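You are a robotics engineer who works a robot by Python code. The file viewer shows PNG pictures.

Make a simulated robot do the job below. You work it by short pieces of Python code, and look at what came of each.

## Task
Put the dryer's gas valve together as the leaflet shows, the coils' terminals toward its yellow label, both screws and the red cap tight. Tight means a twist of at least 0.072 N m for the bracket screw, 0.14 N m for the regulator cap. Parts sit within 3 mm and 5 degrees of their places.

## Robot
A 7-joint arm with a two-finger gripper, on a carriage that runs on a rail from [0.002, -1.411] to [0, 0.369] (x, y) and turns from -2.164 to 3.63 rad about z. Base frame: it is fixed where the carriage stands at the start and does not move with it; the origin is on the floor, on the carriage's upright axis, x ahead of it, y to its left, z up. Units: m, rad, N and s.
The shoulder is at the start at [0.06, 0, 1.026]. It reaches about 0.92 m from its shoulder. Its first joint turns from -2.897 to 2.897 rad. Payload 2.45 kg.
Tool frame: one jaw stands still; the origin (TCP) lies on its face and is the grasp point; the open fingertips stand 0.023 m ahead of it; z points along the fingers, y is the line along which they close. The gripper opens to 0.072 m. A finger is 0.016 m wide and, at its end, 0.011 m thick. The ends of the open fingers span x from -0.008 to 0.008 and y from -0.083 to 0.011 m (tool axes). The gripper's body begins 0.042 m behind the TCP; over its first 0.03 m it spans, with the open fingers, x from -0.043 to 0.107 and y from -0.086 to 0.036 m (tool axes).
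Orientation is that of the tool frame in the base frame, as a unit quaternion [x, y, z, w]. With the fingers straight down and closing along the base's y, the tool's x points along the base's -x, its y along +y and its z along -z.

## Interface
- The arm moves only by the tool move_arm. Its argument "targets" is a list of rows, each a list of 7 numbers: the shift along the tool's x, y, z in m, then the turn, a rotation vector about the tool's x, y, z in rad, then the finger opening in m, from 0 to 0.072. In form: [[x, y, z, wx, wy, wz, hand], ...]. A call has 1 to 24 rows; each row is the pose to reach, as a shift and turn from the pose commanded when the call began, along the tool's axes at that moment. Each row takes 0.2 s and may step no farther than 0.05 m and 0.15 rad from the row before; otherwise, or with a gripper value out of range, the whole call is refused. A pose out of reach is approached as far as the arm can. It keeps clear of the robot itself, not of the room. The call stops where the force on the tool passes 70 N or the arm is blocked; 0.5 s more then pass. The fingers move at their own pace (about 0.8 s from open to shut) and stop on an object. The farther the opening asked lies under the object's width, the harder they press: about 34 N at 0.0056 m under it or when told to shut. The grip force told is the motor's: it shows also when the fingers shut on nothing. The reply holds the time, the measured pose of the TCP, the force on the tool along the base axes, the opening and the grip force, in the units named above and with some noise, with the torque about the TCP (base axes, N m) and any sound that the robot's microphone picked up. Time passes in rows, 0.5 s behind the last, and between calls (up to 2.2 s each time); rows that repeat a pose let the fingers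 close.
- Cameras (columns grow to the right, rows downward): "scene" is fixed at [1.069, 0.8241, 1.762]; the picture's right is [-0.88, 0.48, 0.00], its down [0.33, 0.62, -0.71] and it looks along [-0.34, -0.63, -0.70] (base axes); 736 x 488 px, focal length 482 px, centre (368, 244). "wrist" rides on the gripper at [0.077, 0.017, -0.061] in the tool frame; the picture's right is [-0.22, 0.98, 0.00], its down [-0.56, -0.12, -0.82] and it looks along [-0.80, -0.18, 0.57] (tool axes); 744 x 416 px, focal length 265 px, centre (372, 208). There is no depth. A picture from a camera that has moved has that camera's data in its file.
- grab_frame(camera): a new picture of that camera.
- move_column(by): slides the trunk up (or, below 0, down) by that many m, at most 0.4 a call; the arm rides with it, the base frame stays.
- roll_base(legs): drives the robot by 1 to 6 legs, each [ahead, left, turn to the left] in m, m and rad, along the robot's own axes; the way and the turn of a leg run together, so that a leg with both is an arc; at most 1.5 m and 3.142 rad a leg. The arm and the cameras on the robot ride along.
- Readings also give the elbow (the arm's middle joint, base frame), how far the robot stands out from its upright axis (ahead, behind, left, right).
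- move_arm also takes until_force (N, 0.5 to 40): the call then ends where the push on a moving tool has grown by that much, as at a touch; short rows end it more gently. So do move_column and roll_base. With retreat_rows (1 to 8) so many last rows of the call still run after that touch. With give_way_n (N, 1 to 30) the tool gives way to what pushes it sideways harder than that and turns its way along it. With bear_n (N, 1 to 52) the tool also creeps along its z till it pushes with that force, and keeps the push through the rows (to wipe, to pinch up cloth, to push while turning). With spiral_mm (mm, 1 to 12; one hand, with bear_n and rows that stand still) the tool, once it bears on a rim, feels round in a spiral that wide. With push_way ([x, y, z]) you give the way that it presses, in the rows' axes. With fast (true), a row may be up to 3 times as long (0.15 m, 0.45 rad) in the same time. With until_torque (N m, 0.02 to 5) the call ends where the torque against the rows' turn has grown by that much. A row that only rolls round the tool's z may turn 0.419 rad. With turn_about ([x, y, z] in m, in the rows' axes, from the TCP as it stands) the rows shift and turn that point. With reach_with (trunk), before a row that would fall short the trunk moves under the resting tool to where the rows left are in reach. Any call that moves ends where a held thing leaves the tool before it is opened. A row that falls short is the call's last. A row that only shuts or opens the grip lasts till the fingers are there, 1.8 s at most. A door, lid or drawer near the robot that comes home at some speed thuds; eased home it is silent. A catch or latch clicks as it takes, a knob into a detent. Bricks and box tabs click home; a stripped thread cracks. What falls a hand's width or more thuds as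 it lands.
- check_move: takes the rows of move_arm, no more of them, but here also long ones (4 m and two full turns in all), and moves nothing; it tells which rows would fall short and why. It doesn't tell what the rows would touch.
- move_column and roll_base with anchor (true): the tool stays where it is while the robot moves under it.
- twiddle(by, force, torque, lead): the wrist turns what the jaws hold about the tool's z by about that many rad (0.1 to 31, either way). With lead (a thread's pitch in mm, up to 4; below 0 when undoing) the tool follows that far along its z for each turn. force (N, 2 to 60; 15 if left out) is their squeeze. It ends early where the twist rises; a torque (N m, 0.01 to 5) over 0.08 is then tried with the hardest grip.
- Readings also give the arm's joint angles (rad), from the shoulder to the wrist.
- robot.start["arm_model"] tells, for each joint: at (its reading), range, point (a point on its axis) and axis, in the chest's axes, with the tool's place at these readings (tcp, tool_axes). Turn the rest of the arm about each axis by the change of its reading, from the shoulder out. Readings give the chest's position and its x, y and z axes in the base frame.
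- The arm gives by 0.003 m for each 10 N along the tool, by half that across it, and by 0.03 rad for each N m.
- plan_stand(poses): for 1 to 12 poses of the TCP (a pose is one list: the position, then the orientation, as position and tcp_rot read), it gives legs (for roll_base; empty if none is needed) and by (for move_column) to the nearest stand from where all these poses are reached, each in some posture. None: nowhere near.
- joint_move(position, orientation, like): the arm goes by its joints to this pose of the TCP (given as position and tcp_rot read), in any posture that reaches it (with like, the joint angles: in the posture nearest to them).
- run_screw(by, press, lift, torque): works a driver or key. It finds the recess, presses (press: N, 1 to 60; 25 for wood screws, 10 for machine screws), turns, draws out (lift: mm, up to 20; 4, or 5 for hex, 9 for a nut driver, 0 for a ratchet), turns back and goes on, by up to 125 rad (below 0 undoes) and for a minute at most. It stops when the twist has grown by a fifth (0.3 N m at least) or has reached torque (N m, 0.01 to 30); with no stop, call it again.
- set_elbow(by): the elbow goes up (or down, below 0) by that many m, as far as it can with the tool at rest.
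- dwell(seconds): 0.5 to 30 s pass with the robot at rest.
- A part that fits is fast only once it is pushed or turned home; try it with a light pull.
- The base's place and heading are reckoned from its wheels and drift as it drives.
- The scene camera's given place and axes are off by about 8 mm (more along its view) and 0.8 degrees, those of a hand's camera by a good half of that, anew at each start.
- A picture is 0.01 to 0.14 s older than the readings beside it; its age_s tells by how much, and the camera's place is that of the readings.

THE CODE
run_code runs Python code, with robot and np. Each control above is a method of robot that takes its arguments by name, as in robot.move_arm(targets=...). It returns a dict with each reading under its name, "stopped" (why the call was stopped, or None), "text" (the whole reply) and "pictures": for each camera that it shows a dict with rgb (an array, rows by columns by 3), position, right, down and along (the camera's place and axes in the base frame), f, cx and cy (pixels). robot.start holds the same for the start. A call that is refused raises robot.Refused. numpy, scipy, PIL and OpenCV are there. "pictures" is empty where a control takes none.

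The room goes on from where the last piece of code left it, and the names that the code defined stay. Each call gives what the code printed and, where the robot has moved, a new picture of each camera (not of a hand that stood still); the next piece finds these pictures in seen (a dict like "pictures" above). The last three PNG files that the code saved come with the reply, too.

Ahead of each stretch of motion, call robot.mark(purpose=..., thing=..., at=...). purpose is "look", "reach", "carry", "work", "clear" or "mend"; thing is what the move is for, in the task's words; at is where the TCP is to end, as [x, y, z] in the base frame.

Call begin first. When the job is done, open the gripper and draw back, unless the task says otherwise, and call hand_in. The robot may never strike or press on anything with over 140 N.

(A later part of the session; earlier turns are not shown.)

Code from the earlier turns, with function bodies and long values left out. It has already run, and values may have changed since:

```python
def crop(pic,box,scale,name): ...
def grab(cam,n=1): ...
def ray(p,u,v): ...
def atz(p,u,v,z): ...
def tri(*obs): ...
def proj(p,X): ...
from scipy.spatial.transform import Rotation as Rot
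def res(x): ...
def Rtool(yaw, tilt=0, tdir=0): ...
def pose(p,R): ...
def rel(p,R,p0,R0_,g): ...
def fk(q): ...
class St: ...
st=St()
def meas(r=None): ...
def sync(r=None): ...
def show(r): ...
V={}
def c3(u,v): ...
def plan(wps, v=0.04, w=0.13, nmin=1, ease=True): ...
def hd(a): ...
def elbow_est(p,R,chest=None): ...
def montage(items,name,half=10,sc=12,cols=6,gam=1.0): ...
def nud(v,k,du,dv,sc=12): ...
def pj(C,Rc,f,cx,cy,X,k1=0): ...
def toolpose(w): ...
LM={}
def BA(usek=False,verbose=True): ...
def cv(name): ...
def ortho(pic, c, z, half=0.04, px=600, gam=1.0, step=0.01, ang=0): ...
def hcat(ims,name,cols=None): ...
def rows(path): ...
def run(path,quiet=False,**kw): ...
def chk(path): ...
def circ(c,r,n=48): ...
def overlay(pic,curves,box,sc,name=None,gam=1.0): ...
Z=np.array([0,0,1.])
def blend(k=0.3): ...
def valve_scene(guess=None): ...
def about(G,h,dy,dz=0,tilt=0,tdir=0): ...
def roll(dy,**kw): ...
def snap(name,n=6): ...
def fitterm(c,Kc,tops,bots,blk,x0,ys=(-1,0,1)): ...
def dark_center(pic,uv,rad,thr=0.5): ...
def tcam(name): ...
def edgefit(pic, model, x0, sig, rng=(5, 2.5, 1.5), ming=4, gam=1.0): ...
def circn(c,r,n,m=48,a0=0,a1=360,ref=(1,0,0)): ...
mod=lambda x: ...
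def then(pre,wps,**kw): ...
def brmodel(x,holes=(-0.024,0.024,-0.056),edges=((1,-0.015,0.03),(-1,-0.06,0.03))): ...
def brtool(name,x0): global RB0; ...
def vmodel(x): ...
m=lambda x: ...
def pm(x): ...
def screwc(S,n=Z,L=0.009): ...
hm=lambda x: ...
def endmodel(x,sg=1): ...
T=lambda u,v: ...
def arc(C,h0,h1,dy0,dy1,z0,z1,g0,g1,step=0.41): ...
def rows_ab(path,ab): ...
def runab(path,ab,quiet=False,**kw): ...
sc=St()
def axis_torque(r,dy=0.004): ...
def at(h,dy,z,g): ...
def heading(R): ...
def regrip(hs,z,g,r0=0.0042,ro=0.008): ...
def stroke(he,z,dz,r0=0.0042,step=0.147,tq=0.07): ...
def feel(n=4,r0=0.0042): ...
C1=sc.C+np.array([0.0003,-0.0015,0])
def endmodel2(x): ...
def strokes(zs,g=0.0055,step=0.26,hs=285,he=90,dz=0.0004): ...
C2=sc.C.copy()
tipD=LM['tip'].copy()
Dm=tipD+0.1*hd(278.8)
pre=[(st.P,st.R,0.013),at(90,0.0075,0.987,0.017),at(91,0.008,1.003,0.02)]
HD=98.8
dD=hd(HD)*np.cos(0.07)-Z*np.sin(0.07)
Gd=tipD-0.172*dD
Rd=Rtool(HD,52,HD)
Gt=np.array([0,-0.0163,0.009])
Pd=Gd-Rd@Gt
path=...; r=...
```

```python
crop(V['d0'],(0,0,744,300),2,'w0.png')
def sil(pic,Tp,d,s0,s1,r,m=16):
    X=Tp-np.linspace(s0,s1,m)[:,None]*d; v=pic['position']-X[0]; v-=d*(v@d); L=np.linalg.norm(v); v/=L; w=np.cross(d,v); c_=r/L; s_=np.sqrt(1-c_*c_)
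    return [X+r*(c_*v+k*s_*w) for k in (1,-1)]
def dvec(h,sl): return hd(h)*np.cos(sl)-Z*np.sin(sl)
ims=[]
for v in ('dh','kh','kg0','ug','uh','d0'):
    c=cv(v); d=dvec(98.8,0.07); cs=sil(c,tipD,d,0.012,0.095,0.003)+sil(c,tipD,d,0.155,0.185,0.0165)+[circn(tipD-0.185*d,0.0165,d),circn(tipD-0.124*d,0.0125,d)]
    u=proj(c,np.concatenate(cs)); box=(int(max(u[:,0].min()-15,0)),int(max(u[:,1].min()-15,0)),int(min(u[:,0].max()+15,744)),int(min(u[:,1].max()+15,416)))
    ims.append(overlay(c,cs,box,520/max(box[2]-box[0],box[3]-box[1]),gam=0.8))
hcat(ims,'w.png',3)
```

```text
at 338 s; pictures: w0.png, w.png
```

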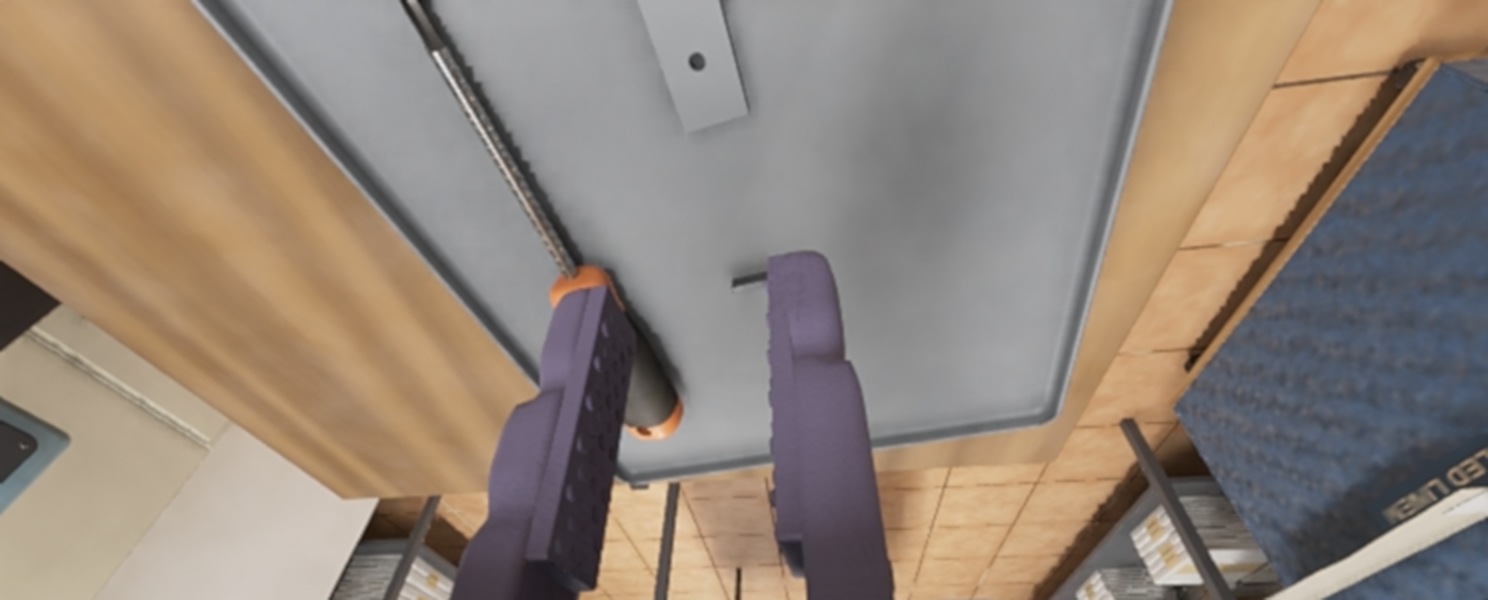

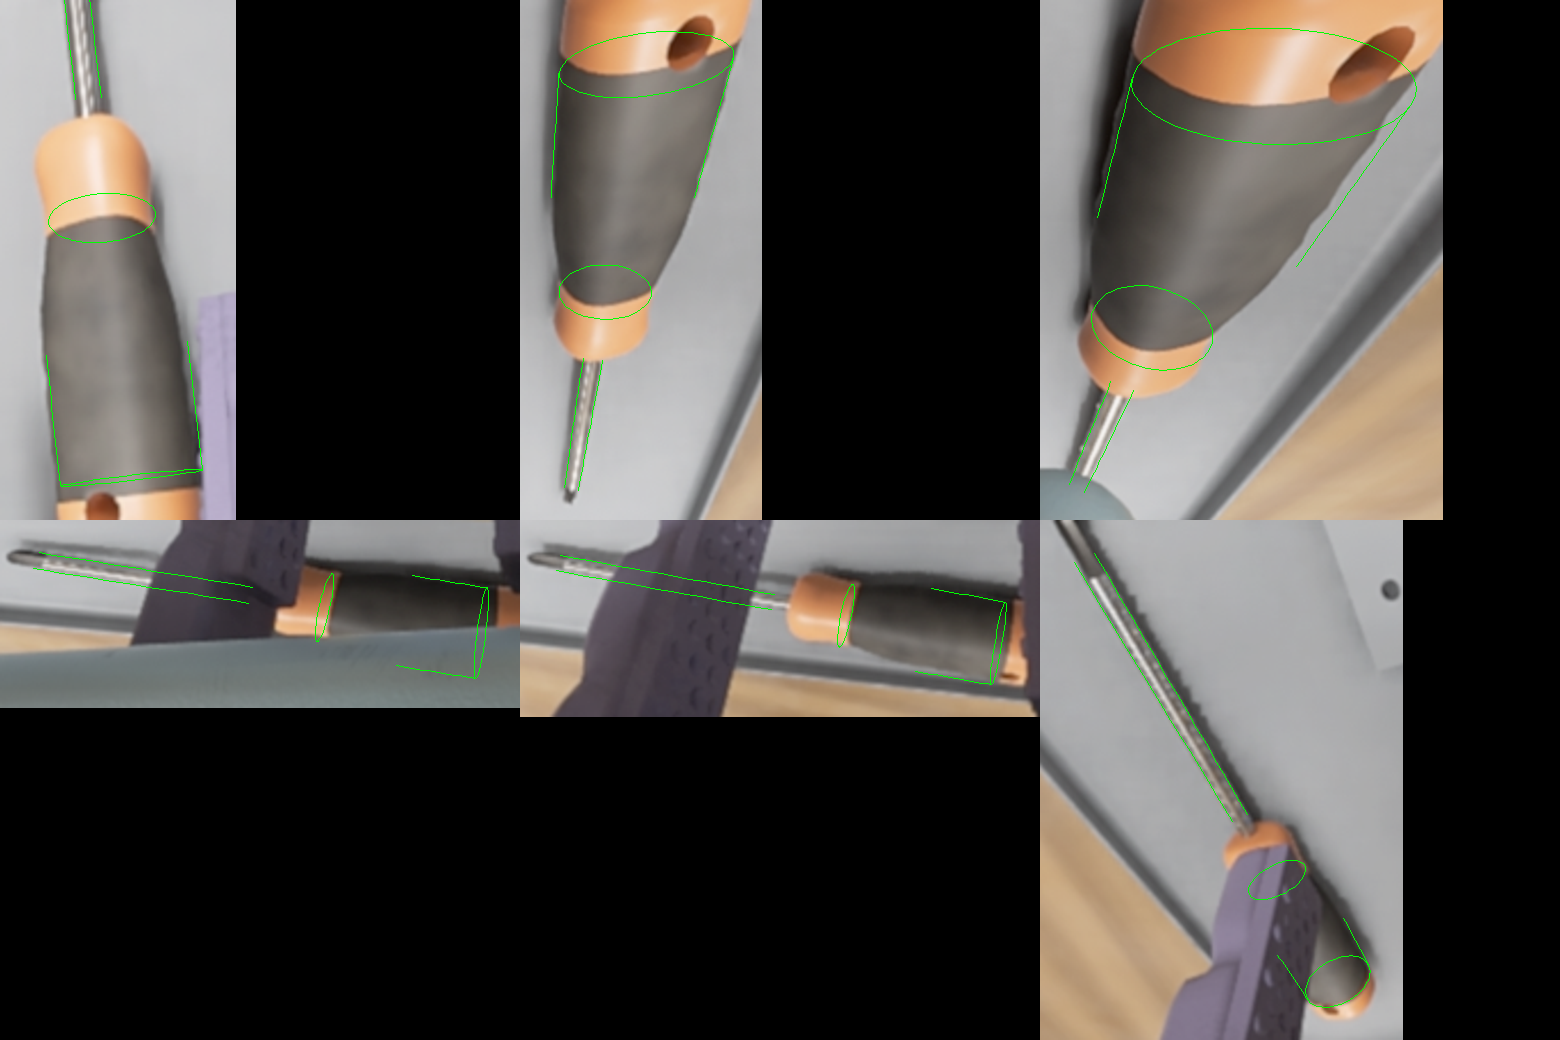

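```python
print(atz(cv('d0'),697/2,61/2,LM['gh1'][2])-LM['gh1'])
tipD2=tipD+np.array([-0.0005,-0.001,0]); Gd=tipD2-0.174*dD; Gt=np.array([0,-0.0160,0.0095]); Pd=Gd-Rd@Gt; y=Rd[:,1]
P_,R_=toolpose(V['dh']); st.P=(st.P+P_)/2
r=run([(Pd+0.006*y+0.030*Z,Rd,0.046),(Pd+0.005*y+0.012*Z,Rd,0.044)],quiet=True)
r=run([(Pd+k*y+d*Z,Rd,0.044) for k,d in ((0.004,0.007),(0.003,0.003),(0.002,0.001),(0.0008,0.0))],until_force=3); snap('dg0',8)
if not r['stopped']:
    r=run([(Pd,Rd,0.037),(Pd,Rd,0.0)]); snap('dg',10)
def dmodel(c,Tp,d): return sil(c,Tp,d,0.03,0.095,0.003)+sil(c,Tp,d,0.155,0.185,0.0165)+[circn(Tp-0.189*d,0.0165,d),circn(Tp-0.128*d,0.0125,d)]
hcat([overlay(cv(v),dmodel(cv(v),tipD2,dD),(250,0,430,260),4.2,gam=0.8) for v in ('dg0','dg') if v in V],'w.png')
```

```text
[-0.0004 -0.0007  0.    ]
t 340.6 stop: None | p [0.6623, -0.1577, 0.9063] F [1.2, 0.1, 0.5] M [0.04, -0.03, -0.03] g 0.0442 0.1
   q [0.367, 1.216, 0.138, 1.119, 0.202, 1.607, 0.297] elb [0.4289, -0.2425, 1.2138] chest [0.0016, -0.1015, 1.107] base [0.0037, -0.1018, -0.008]
    ["joints allow a turn about the tool's z of: [3.665, -4.014]"]
t 341.6 stop: None | p [0.6625, -0.1577, 0.9079] F [-1.2, 0.2, 0.9] M [0.02, -0.01, 0.08] g 0.0323 33.7
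   q [0.367, 1.213, 0.138, 1.124, 0.202, 1.606, 0.297] elb [0.4306, -0.2398, 1.2137] chest [0.0017, -0.1015, 1.107] base [0.0037, -0.1018, -0.008]
    ["joints allow a turn about the tool's z of: [3.665, -4.014]"]
at 342 s; pictures: scene, wrist, w.png
```

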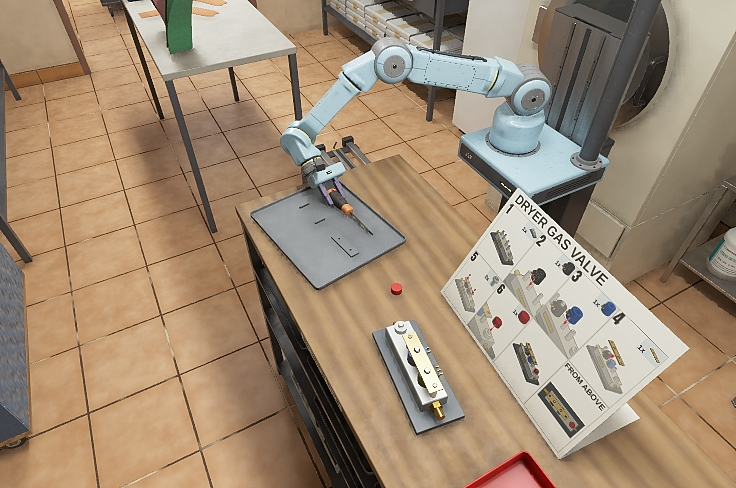

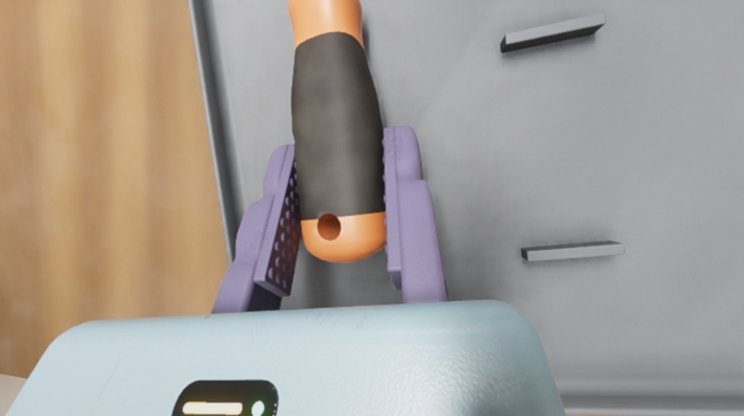

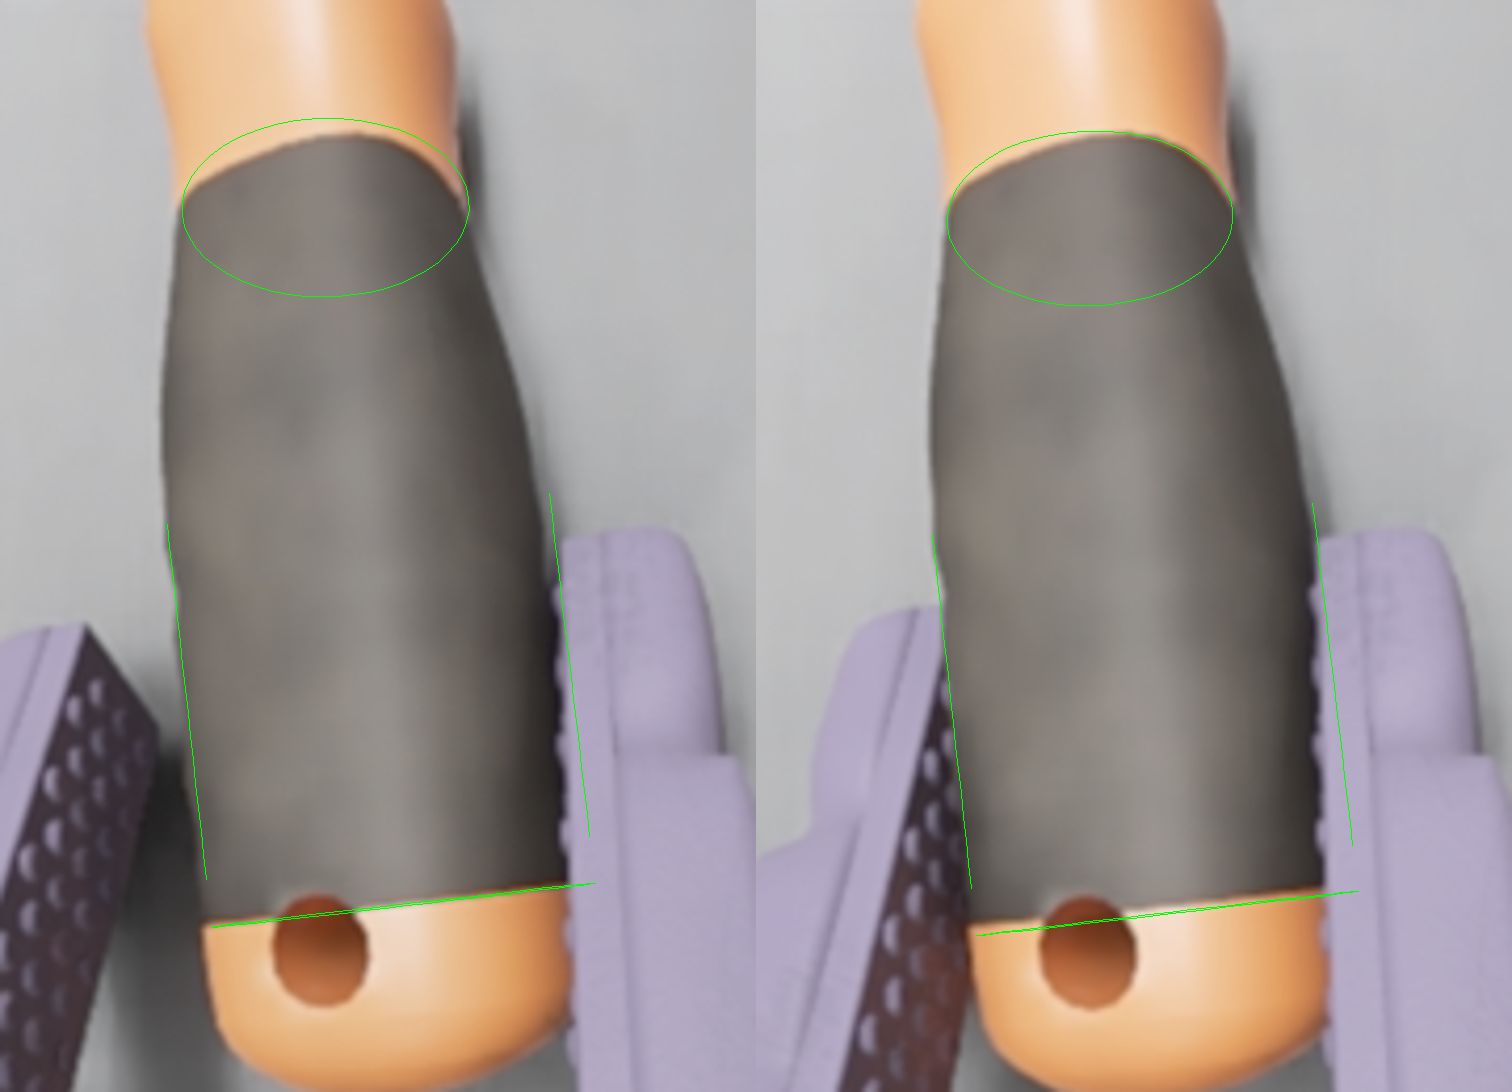

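```python
s=grab('scene',6); w=grab('wrist',6)
crop(s,(0,0,736,488),2,'s.png'); crop(w,(0,0,744,416),2,'w.png')
print(Pd,Rd,dD,tipD2,Gt,Rd.T@dD, C1,C2)
```

```text
[ 0.6627 -0.1572  0.9079] [[-0.0942  0.9882 -0.1206]
 [ 0.6084  0.153   0.7787]
 [ 0.788  -0.     -0.6157]] [-0.1526  0.9858 -0.0699] [0.6191 0.0193 0.8899] [ 0.     -0.016   0.0095] [0.559  0.     0.8291] [0.7315 0.372  0.965 ] [0.7484 0.483  0.9892]
at 342 s; pictures: s.png, w.png
```

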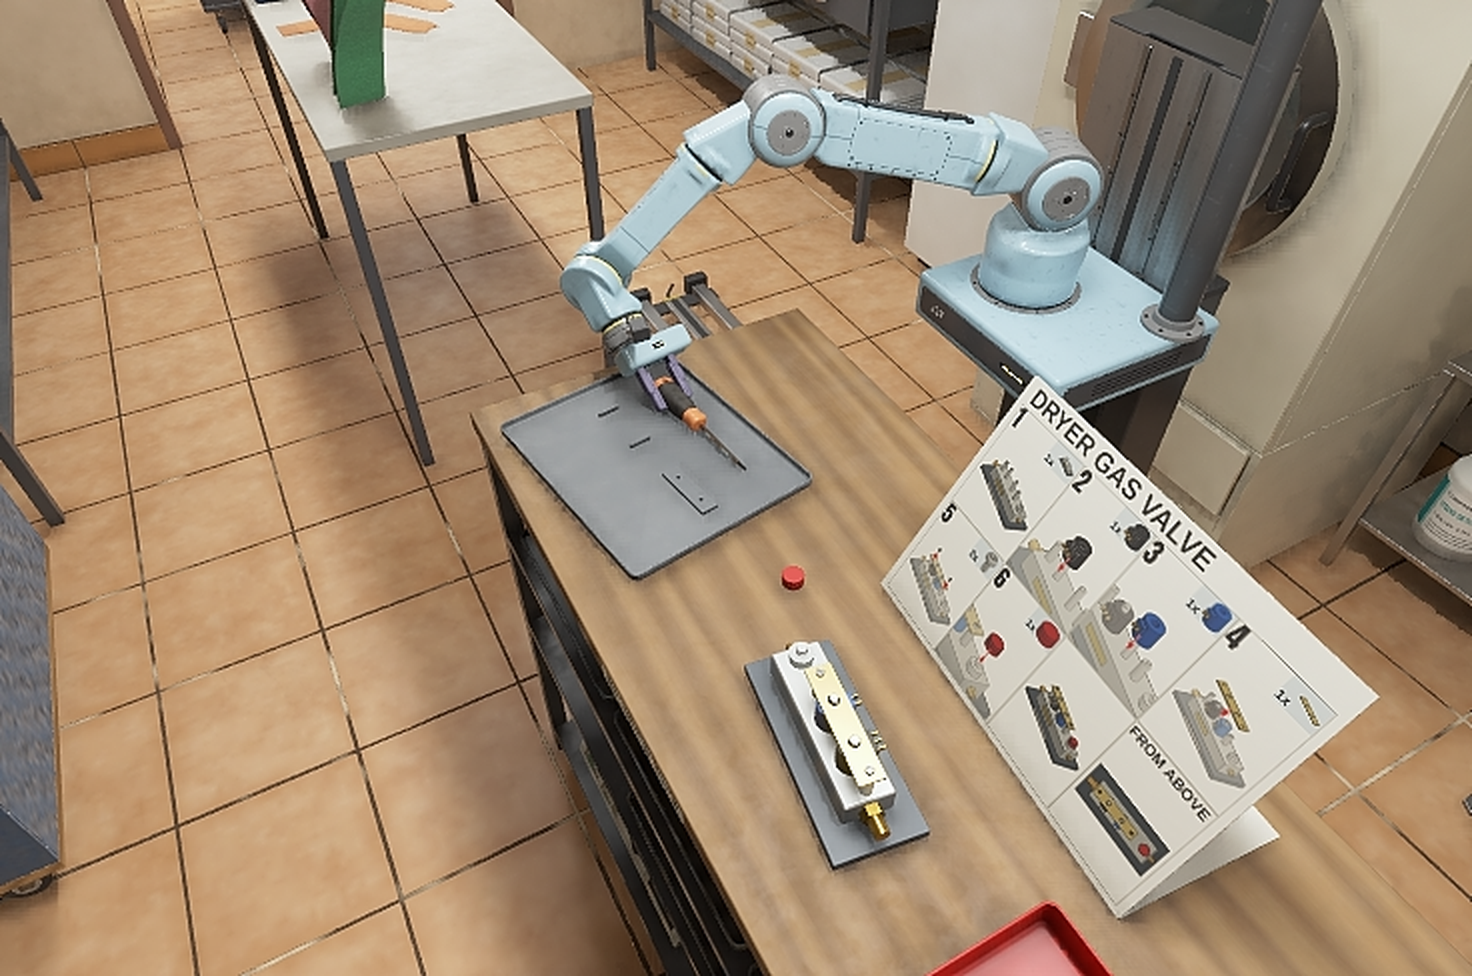

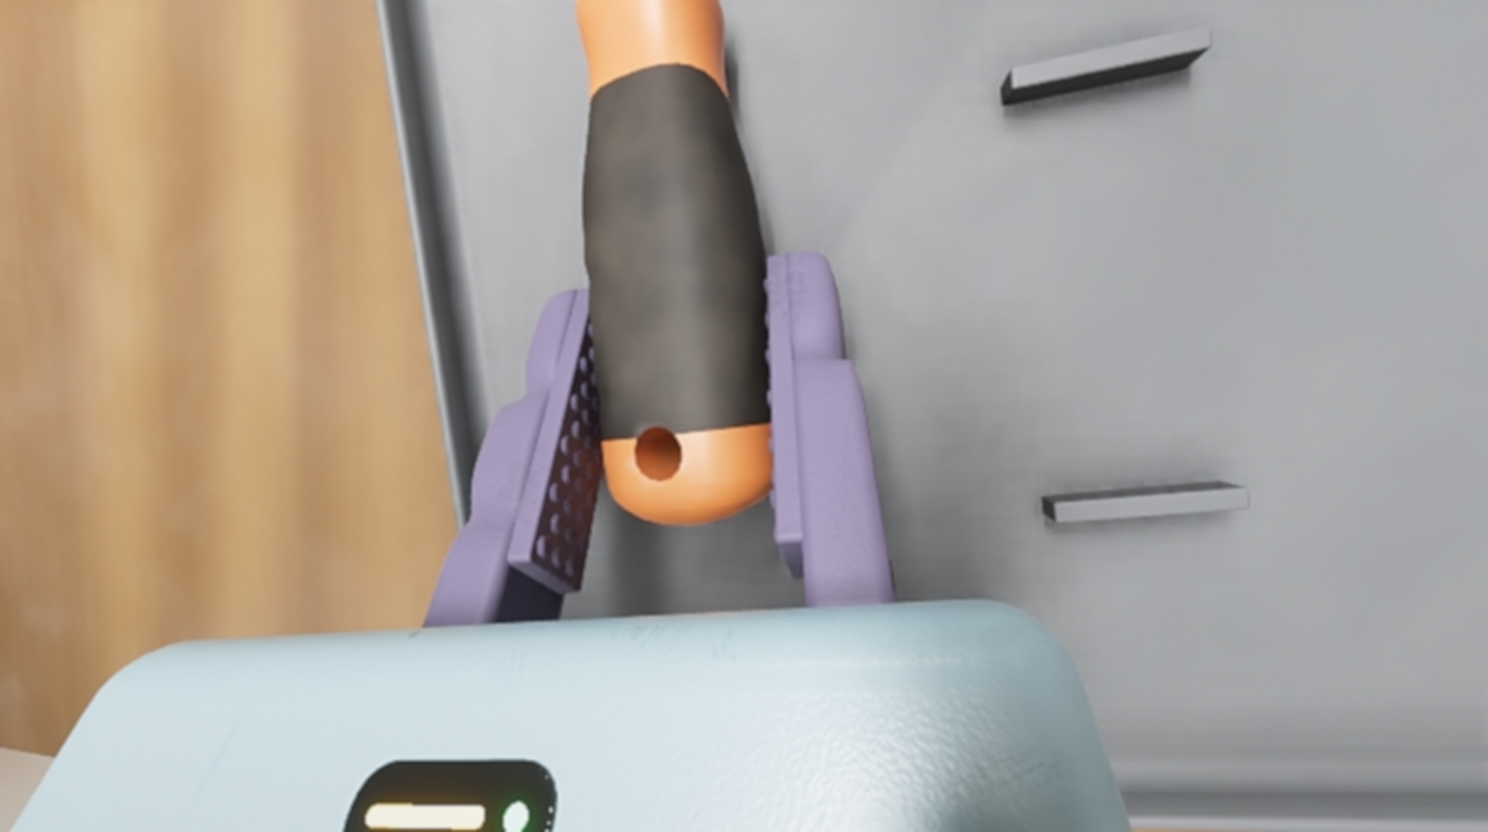

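```python
import types
dr=types.SimpleNamespace(a=Rd.T@dD, T=Gt+0.174*(Rd.T@dD))
def dR(psi):
    # tool orientation that puts the driver axis dr.a straight down
    R=Rtool(psi,34,psi+180); a=R@dr.a; ax=np.cross(a,-Z); s=np.linalg.norm(ax)
    return (Rot.from_rotvec(ax/s*np.arcsin(s)).as_matrix() if s>1e-9 else np.eye(3))@R
def dpose(tip,psi): R=dR(psi); return (np.array(tip,float)-R@dr.T,R,0.0)
def tipnow(r=None): P,R=meas(r); return P+R@dr.T
w1=(st.P+[0,0,0.03],Rtool(98.8,47,98.8),0.0)
w2=dpose([0.71,-0.115,1.0],180)
path=plan([w1,w2],v=0.03,w=0.11)
print(len(path))
for p,R,g in path: print(p,p+R@dr.T,elbow_est(p,R)[:2])
print(chk(path))
```

```text
20
[ 0.6627 -0.1572  0.9236] [0.6193 0.0184 0.8979] (np.float64(0.654), array([ 0.4319, -0.2159,  1.2337]))
[ 0.6627 -0.1571  0.9476] [0.6154 0.0148 0.908 ] (np.float64(0.649), array([ 0.4245, -0.2083,  1.2593]))
[ 0.663  -0.1567  0.9682] [0.6077 0.0094 0.916 ] (np.float64(0.645), array([ 0.4176, -0.2013,  1.2791]))
[ 0.6635 -0.156   0.9885] [0.6015 0.0031 0.9236] (np.float64(0.642), array([ 0.41  , -0.1939,  1.2977]))
[ 0.6643 -0.1549  1.0085] [ 0.5969 -0.0039  0.9309] (np.float64(0.639), array([ 0.4019, -0.1863,  1.315 ]))
[ 0.6654 -0.1534  1.0279] [ 0.5939 -0.0115  0.9378] (np.float64(0.637), array([ 0.3934, -0.1787,  1.3311]))
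[ 0.6667 -0.1516  1.0468] [ 0.5926 -0.0196  0.9445] (np.float64(0.635), array([ 0.3846, -0.1711,  1.3459]))
[ 0.6683 -0.1494  1.0649] [ 0.593  -0.0282  0.9508] (np.float64(0.633), array([ 0.3757, -0.1637,  1.3595]))
[ 0.6701 -0.1468  1.0822] [ 0.5951 -0.0371  0.9569] (np.float64(0.631), array([ 0.3667, -0.1564,  1.3719]))
[ 0.6723 -0.1439  1.0984] [ 0.5989 -0.0461  0.9627] (np.float64(0.628), array([ 0.3578, -0.1494,  1.3832]))
[ 0.6746 -0.1406  1.1136] [ 0.6044 -0.0552  0.9682] (np.float64(0.626), array([ 0.349 , -0.1427,  1.3933]))
[ 0.6772 -0.137   1.1276] [ 0.6115 -0.0643  0.9735] (np.float64(0.623), array([ 0.3405, -0.1363,  1.4024]))
[ 0.6801 -0.133   1.1403] [ 0.6203 -0.073   0.9785] (np.float64(0.62), array([ 0.3323, -0.1303,  1.4106]))
[ 0.6832 -0.1287  1.1515] [ 0.6306 -0.0815  0.9831] (np.float64(0.617), array([ 0.3246, -0.1247,  1.4178]))
[ 0.6866 -0.124   1.1611] [ 0.6423 -0.0894  0.9874] (np.float64(0.613), array([ 0.3174, -0.1194,  1.4241]))
[ 0.6902 -0.1191  1.1691] [ 0.6553 -0.0966  0.9912] (np.float64(0.608), array([ 0.3108, -0.1146,  1.4295]))
[ 0.694  -0.1137  1.1752] [ 0.6696 -0.1031  0.9945] (np.float64(0.603), array([ 0.3051, -0.1101,  1.434 ]))
[ 0.6981 -0.1081  1.1794] [ 0.6851 -0.1086  0.9973] (np.float64(0.597), array([ 0.3003, -0.106 ,  1.4376]))
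[ 0.7024 -0.1021  1.1816] [ 0.7015 -0.1132  0.9993] (np.float64(0.59), array([ 0.2967, -0.1022,  1.4402]))
[ 0.7047 -0.099   1.1819] [ 0.71  -0.115  1.   ] (np.float64(0.587), array([ 0.2954, -0.1004,  1.4411]))
every row is in reach
at 342 s; pictures: scene, wrist
```

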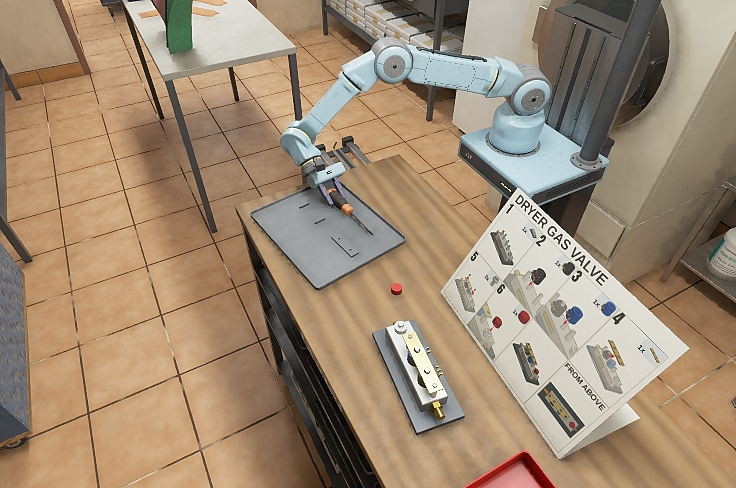

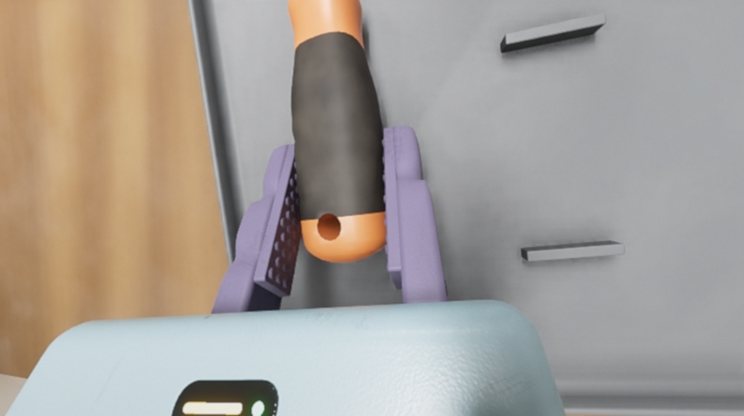

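```python
robot.mark(purpose='carry',thing='screwdriver',at=[0.705,0.368,1.182])
r=run(path)
V['dw1']=grab('wrist',6); V['ds1']=grab('scene',12)
P,R=meas(); s=cv(V['ds1']); tp=P+R@dr.T; uv=proj(s,tp); print(tp,uv)
box=(int(uv[0])-50,int(uv[1])-90,int(uv[0])+50,int(uv[1])+20)
a=overlay(s,[],box,8); b=overlay(s,dmodel(s,tp,R@dr.a)+[circn(tp,0.002,Z)],box,8)
hcat([a,b],'a.png')
d=np.abs(V['dw1']['rgb'].astype(int)-V['dg']['rgb']).astype(np.uint8)
crop(((V['dw1']['rgb'].astype(int)+V['dg']['rgb'])//2).astype(np.uint8),(200,0,480,300),3,'b.png')
```

```text
t 346.2 stop: None | p [0.7045, -0.0992, 1.1815] F [-1.2, -0.3, -1.6] M [0.05, -0.01, -0.04] g 0.0323 34.0
   q [0.049, 0.52, 0.089, 1.504, -0.253, 0.613, -0.077] elb [0.2901, -0.1126, 1.4394] chest [0.0017, -0.1015, 1.107] base [0.0037, -0.1018, -0.008]
    ["joints allow a turn about the tool's z of: [4.189, -3.491]"]
[ 0.7093 -0.1144  0.9995] [317.4524 183.3019]
at 346 s; pictures: scene, wrist, a.png, b.png
```

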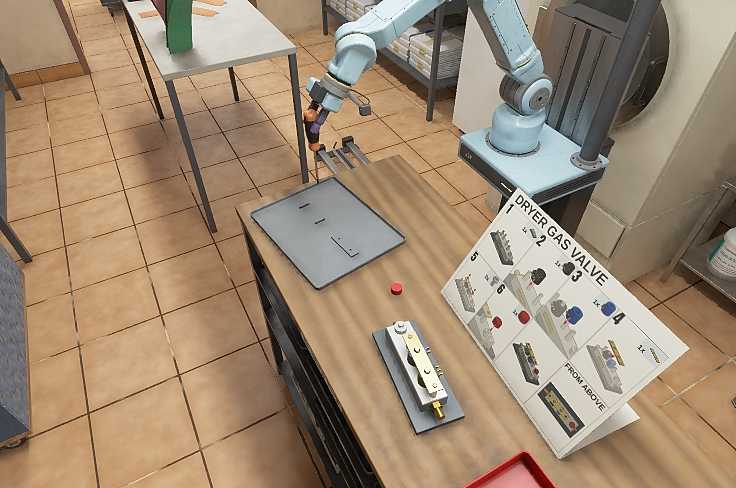

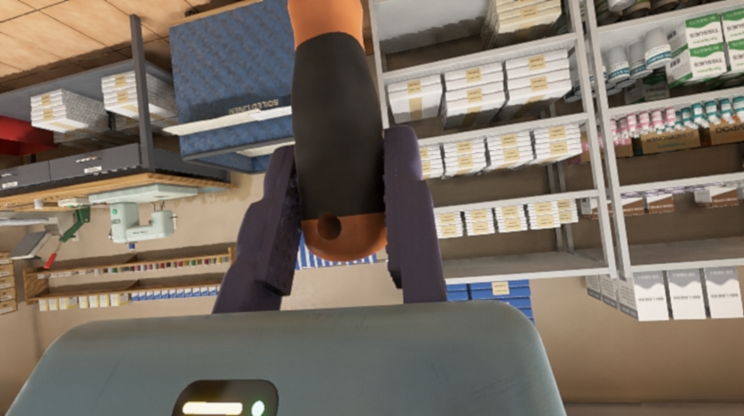

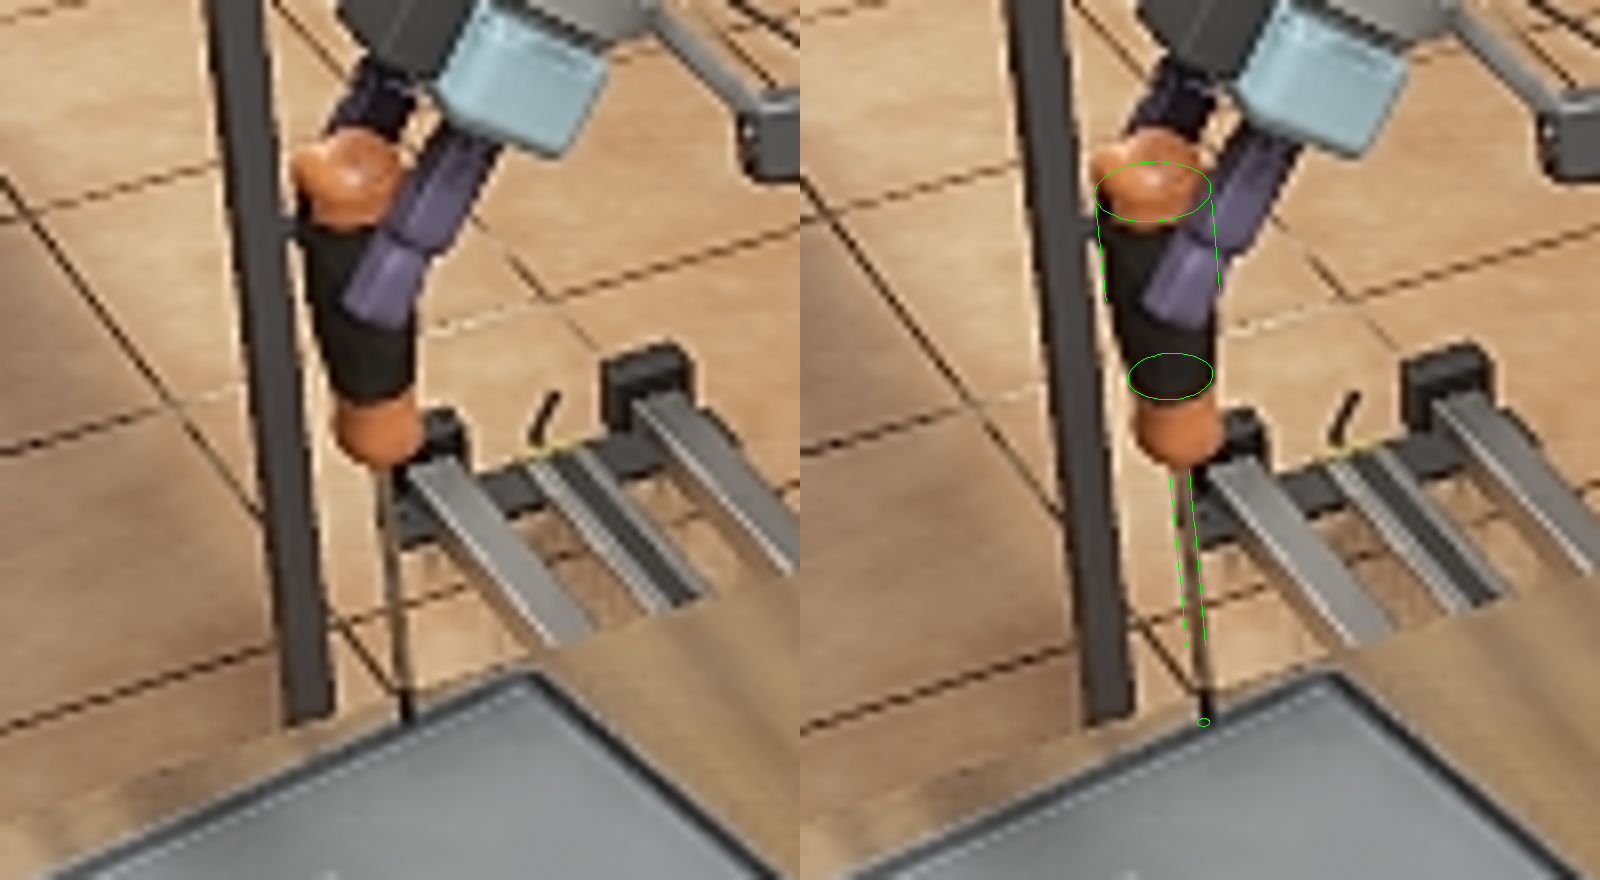

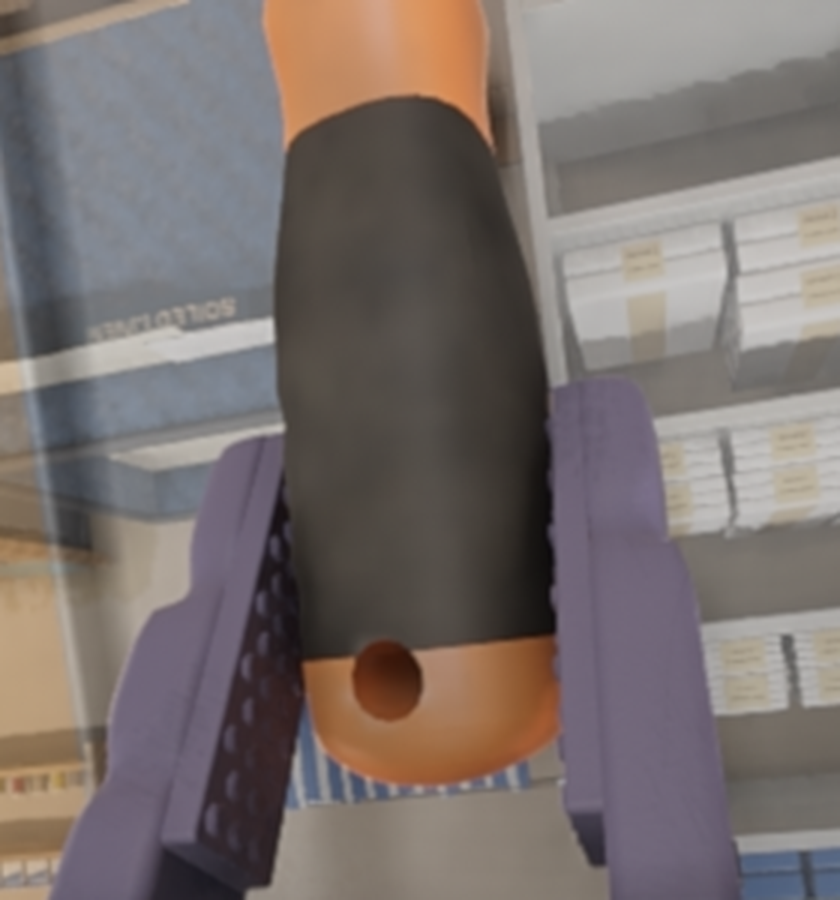

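```python
def ssnap(name,n=12):
    rs=[robot.grab_frame(camera='scene') for i in range(n)]
    q=dict(rs[-1]['pictures']['scene']); q['flt']=np.mean([a['pictures']['scene']['rgb'].astype(float) for a in rs],0); q['rgb']=np.clip(q['flt']+.5,0,255).astype(np.uint8)
    V[name]=q; w=snap(name+'w',8); q['P'],q['R']=toolpose(w); q['Pc']=st.P.copy(); q['Rc']=st.R.copy(); return q
ssnap('ds1')
print([j['range'] for j in robot.start['arm_model']['joints']] if 'joints' in robot.start['arm_model'] else robot.start['arm_model'])
robot.mark(purpose='carry',thing='screwdriver',at=[0.705,0.368,1.182])
roll(0.467)
def dview(name,half=(45,110,25),sc=7):
    q=V[name]; s=cv(q); tp=q['P']+q['R']@dr.T; uv=proj(s,tp); print('tip',tp,uv)
    box=(int(uv[0])-half[0],int(uv[1])-half[1],int(uv[0])+half[0],int(uv[1])+half[2])
    a=overlay(s,[],box,sc); b=overlay(s,dmodel(s,tp,q['R']@dr.a)+[circn(tp,0.001,Z)],box,sc); hcat([a,b],'a.png')
ssnap('ds2'); dview('ds2')
```

```text
{'at': [0.38921, 0.14626, -0.19443, 1.50325, -0.53512, 1.80432, -1.14738], 'range': [[-2.86234, 2.86234], [-1.46608, 2.05949], [-2.56563, 2.56563], [0.03491, 2.56563], [-2.86234, 2.86234], [-2.86234, 2.86234], [-3.00197, 3.00197]], 'point': [[0.06, 0.0, -0.1684], [0.06, 0.0, 0.0], [0.0764, -0.0067, 0.1205], [0.1463, -0.0434, 0.3961], [0.2356, -0.1011, 0.4264], [0.419, -0.2222, 0.4096], [0.4191, -0.2222, 0.3396]], 'axis': [[0.0, 0.0, -1.0], [0.3795, 0.9252, 0.0], [0.1349, -0.0553, 0.9893], [0.5491, 0.8353, -0.0282], [0.832, -0.5495, -0.0758], [0.7904, 0.3553, -0.4991], [0.0012, 0.0004, -1.0]], 'slides': [False, False, False, False, False, False, False], 'tcp': [0.4192, -0.2221, 0.228], 'tool_axes': [[-1.0, 0.0009, -0.0012], [0.0009, 1.0, 0.0004], [0.0012, 0.0004, -1.0]]}
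rolled [-0.0032  0.4661  0.006 ] tcp moved [-0.0017  0.4655 -0.0011]
t 349.1 stop: None | p [0.703, 0.3665, 1.1808] F [0.5, -0.2, -0.5] M [0.0, 0.04, 0.01] g 0.0323 33.6
   q [0.049, 0.522, 0.089, 1.503, -0.253, 0.616, -0.077] elb [0.2947, 0.3545, 1.441] chest [-0.0006, 0.3629, 1.108] base [0.0005, 0.3643, -0.002]
tip [0.7077 0.3512 1.0001] [416.2357 311.9091]
at 349 s; pictures: scene, wrist, a.png
```

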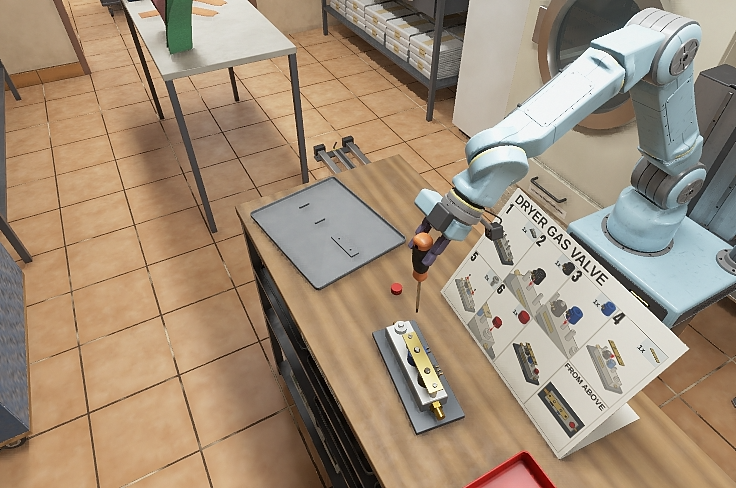

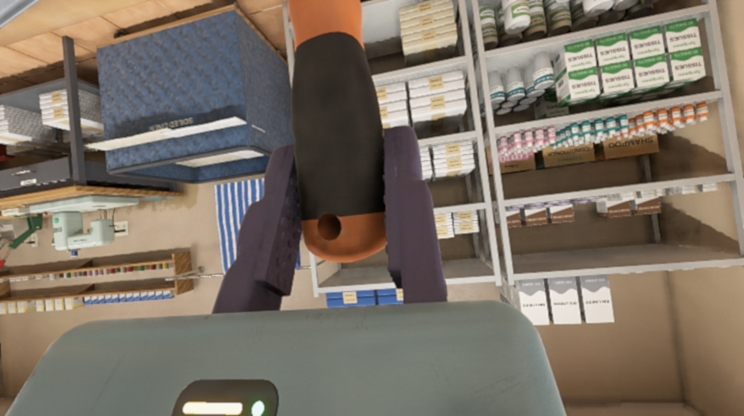

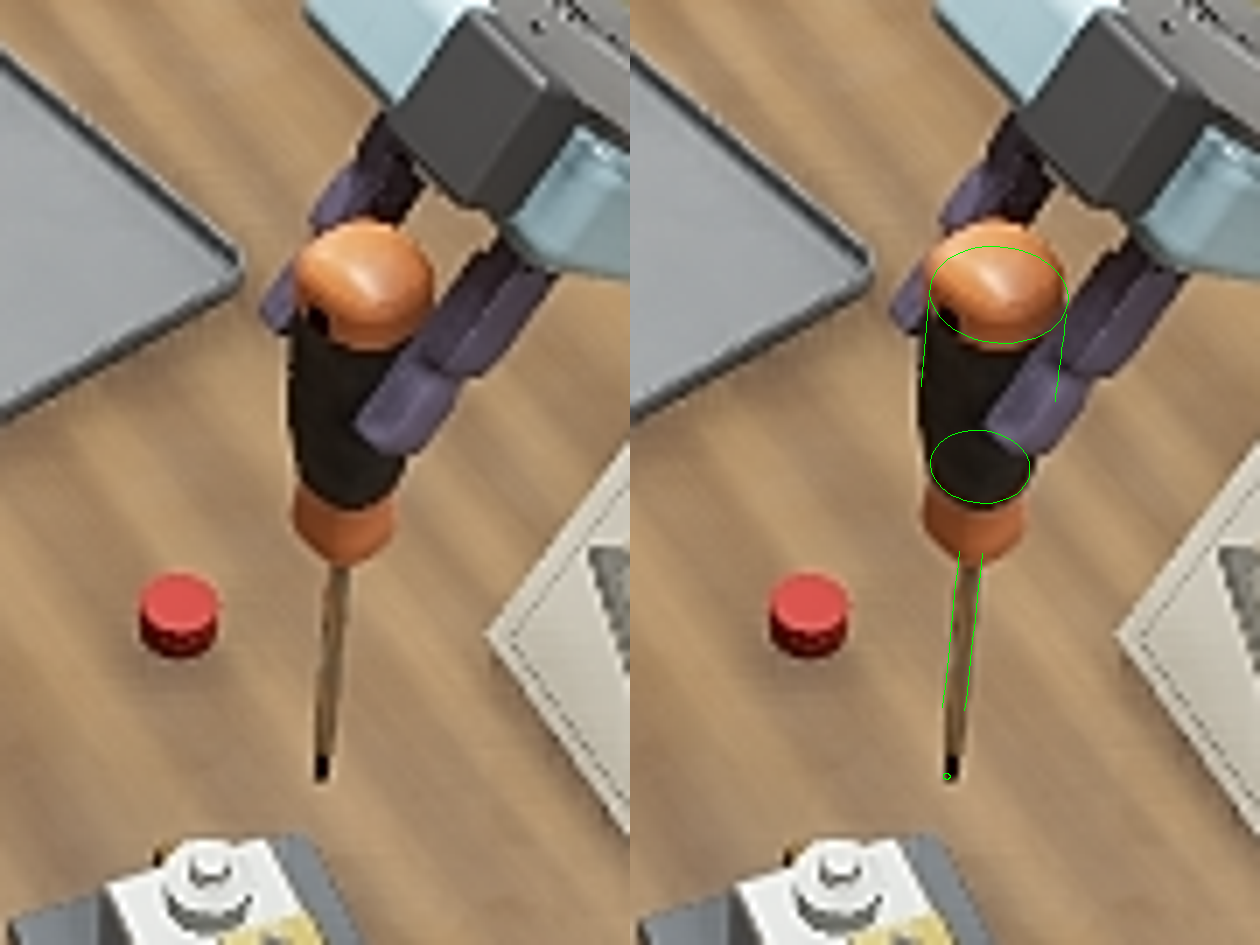

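```python
ks=list(V.keys()); print(ks)
for k in ks[-25:]:
    w=V[k]
    if w['f']<400 and 'P' in w: print(k,w['P'],round(heading(w['R'])),w['g'],w.get('base'))
```

```text
['start', 'up', 'rolled', 'vh', 'S', 'vh2', 'vg', 'vm', 'vm2', 'vm3', 'vm4', 'va', 'S3', 'r2', 'bh', 'S4', 'bh2', 'bg', 'bp', 'bp2', 'bp3', 'u0', 'uh', 'ug0', 'ug', 'u1', 'up1', 'up2', 'k0', 'kh', 'kg0', 'kg', 'k1', 'kp', 'kp2', 'kp3', 'kd', 'sh', 'sg0', 'sg', 'sp', 'sp2', 't1', 't1b', 'S7', 't2', 't3', 't4', 't9', 'S8', 's2h', 's2g0', 's2g', 's2c', 's2p', 's2p2', 's2end', 'v9', 'S9', 'd0', 'dh', 'dg0', 'dg', 'dw1', 'ds1', 'ds1w', 'ds2', 'ds2w']
t1b [0.7306 0.367  0.9931] 329 0.0169 [-0.0007, 0.3662, -0.002]
t2 [0.7234 0.3711 0.9956] 280 0.0169 [-0.0007, 0.3662, -0.002]
t3 [0.7277 0.3726 0.984 ] 280 0.008 [-0.0007, 0.3662, -0.002]
t4 [0.7356 0.3712 0.9836] 100 0.008 [-0.0007, 0.3662, -0.002]
t9 [0.7293 0.3768 0.9839] 164 0.014 [-0.0007, 0.3662, -0.002]
s2h [ 0.6872 -0.1817  0.961 ] 195 0.0175 [0.0002, 0.0736, -0.008]
s2g0 [ 0.6875 -0.1822  0.9189] 195 0.0149 [-0.0012, 0.0696, -0.007]
s2g [ 0.687  -0.1846  0.9184] 195 0.0073 [-0.0013, 0.0696, -0.007]
s2c [0.7451 0.1865 1.0059] 285 0.0073 [-0.0013, 0.0696, -0.007]
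s2p [0.7451 0.481  1.0047] 285 0.0073 [0.0005, 0.3673, -0.006]
s2p2 [0.7448 0.4814 0.9891] 285 0.0073 [0.0005, 0.3678, -0.006]
s2end [0.7525 0.4829 0.9836] 90 0.0078 [0.0005, 0.3678, -0.006]
v9 [0.7232 0.4488 1.0253] 95 0.0296 [0.0005, 0.3622, -0.006]
d0 [ 0.7258 -0.0171  1.0247] 95 0.0296 [0.0036, -0.1013, -0.008]
dh [ 0.671  -0.1532  0.9527] 99 0.0467 [0.0037, -0.1018, -0.008]
dg0 [ 0.6623 -0.1577  0.9063] 99 0.0442 [0.0037, -0.1018, -0.008]
dg [ 0.6625 -0.1577  0.9079] 99 0.0323 [0.0037, -0.1018, -0.008]
ds1w [ 0.7045 -0.0992  1.1815] 180 0.0323 [0.0037, -0.1018, -0.008]
ds2w [0.703  0.3665 1.1808] 180 0.0323 [0.0005, 0.3643, -0.002]
at 349 s; pictures: none, as the robot has not moved
```

```python
ims=[]
for k,C in [('t9',C1),('s2p2',C1),('v9',C1),('s2end',C2),('v9',C2),('s2p',C1)]:
    c=cv(k); print(k,proj(c,[C[0],C[1],0.963]))
    ims.append(ortho(c,C,0.963,half=0.012,px=560,step=0.005))
hcat(ims,'a.png',3)
crop(V['v9'],(0,0,744,416),2,'b.png')
```

```text
t9 [375.0408 154.3797]
s2p2 [  806.4475 -1422.5161]
v9 [405.7425 198.8928]
s2end [373.829  147.7989]
v9 [441.6009   6.0781]
s2p [ 639.526 -908.772]
at 349 s; pictures: a.png, b.png
```

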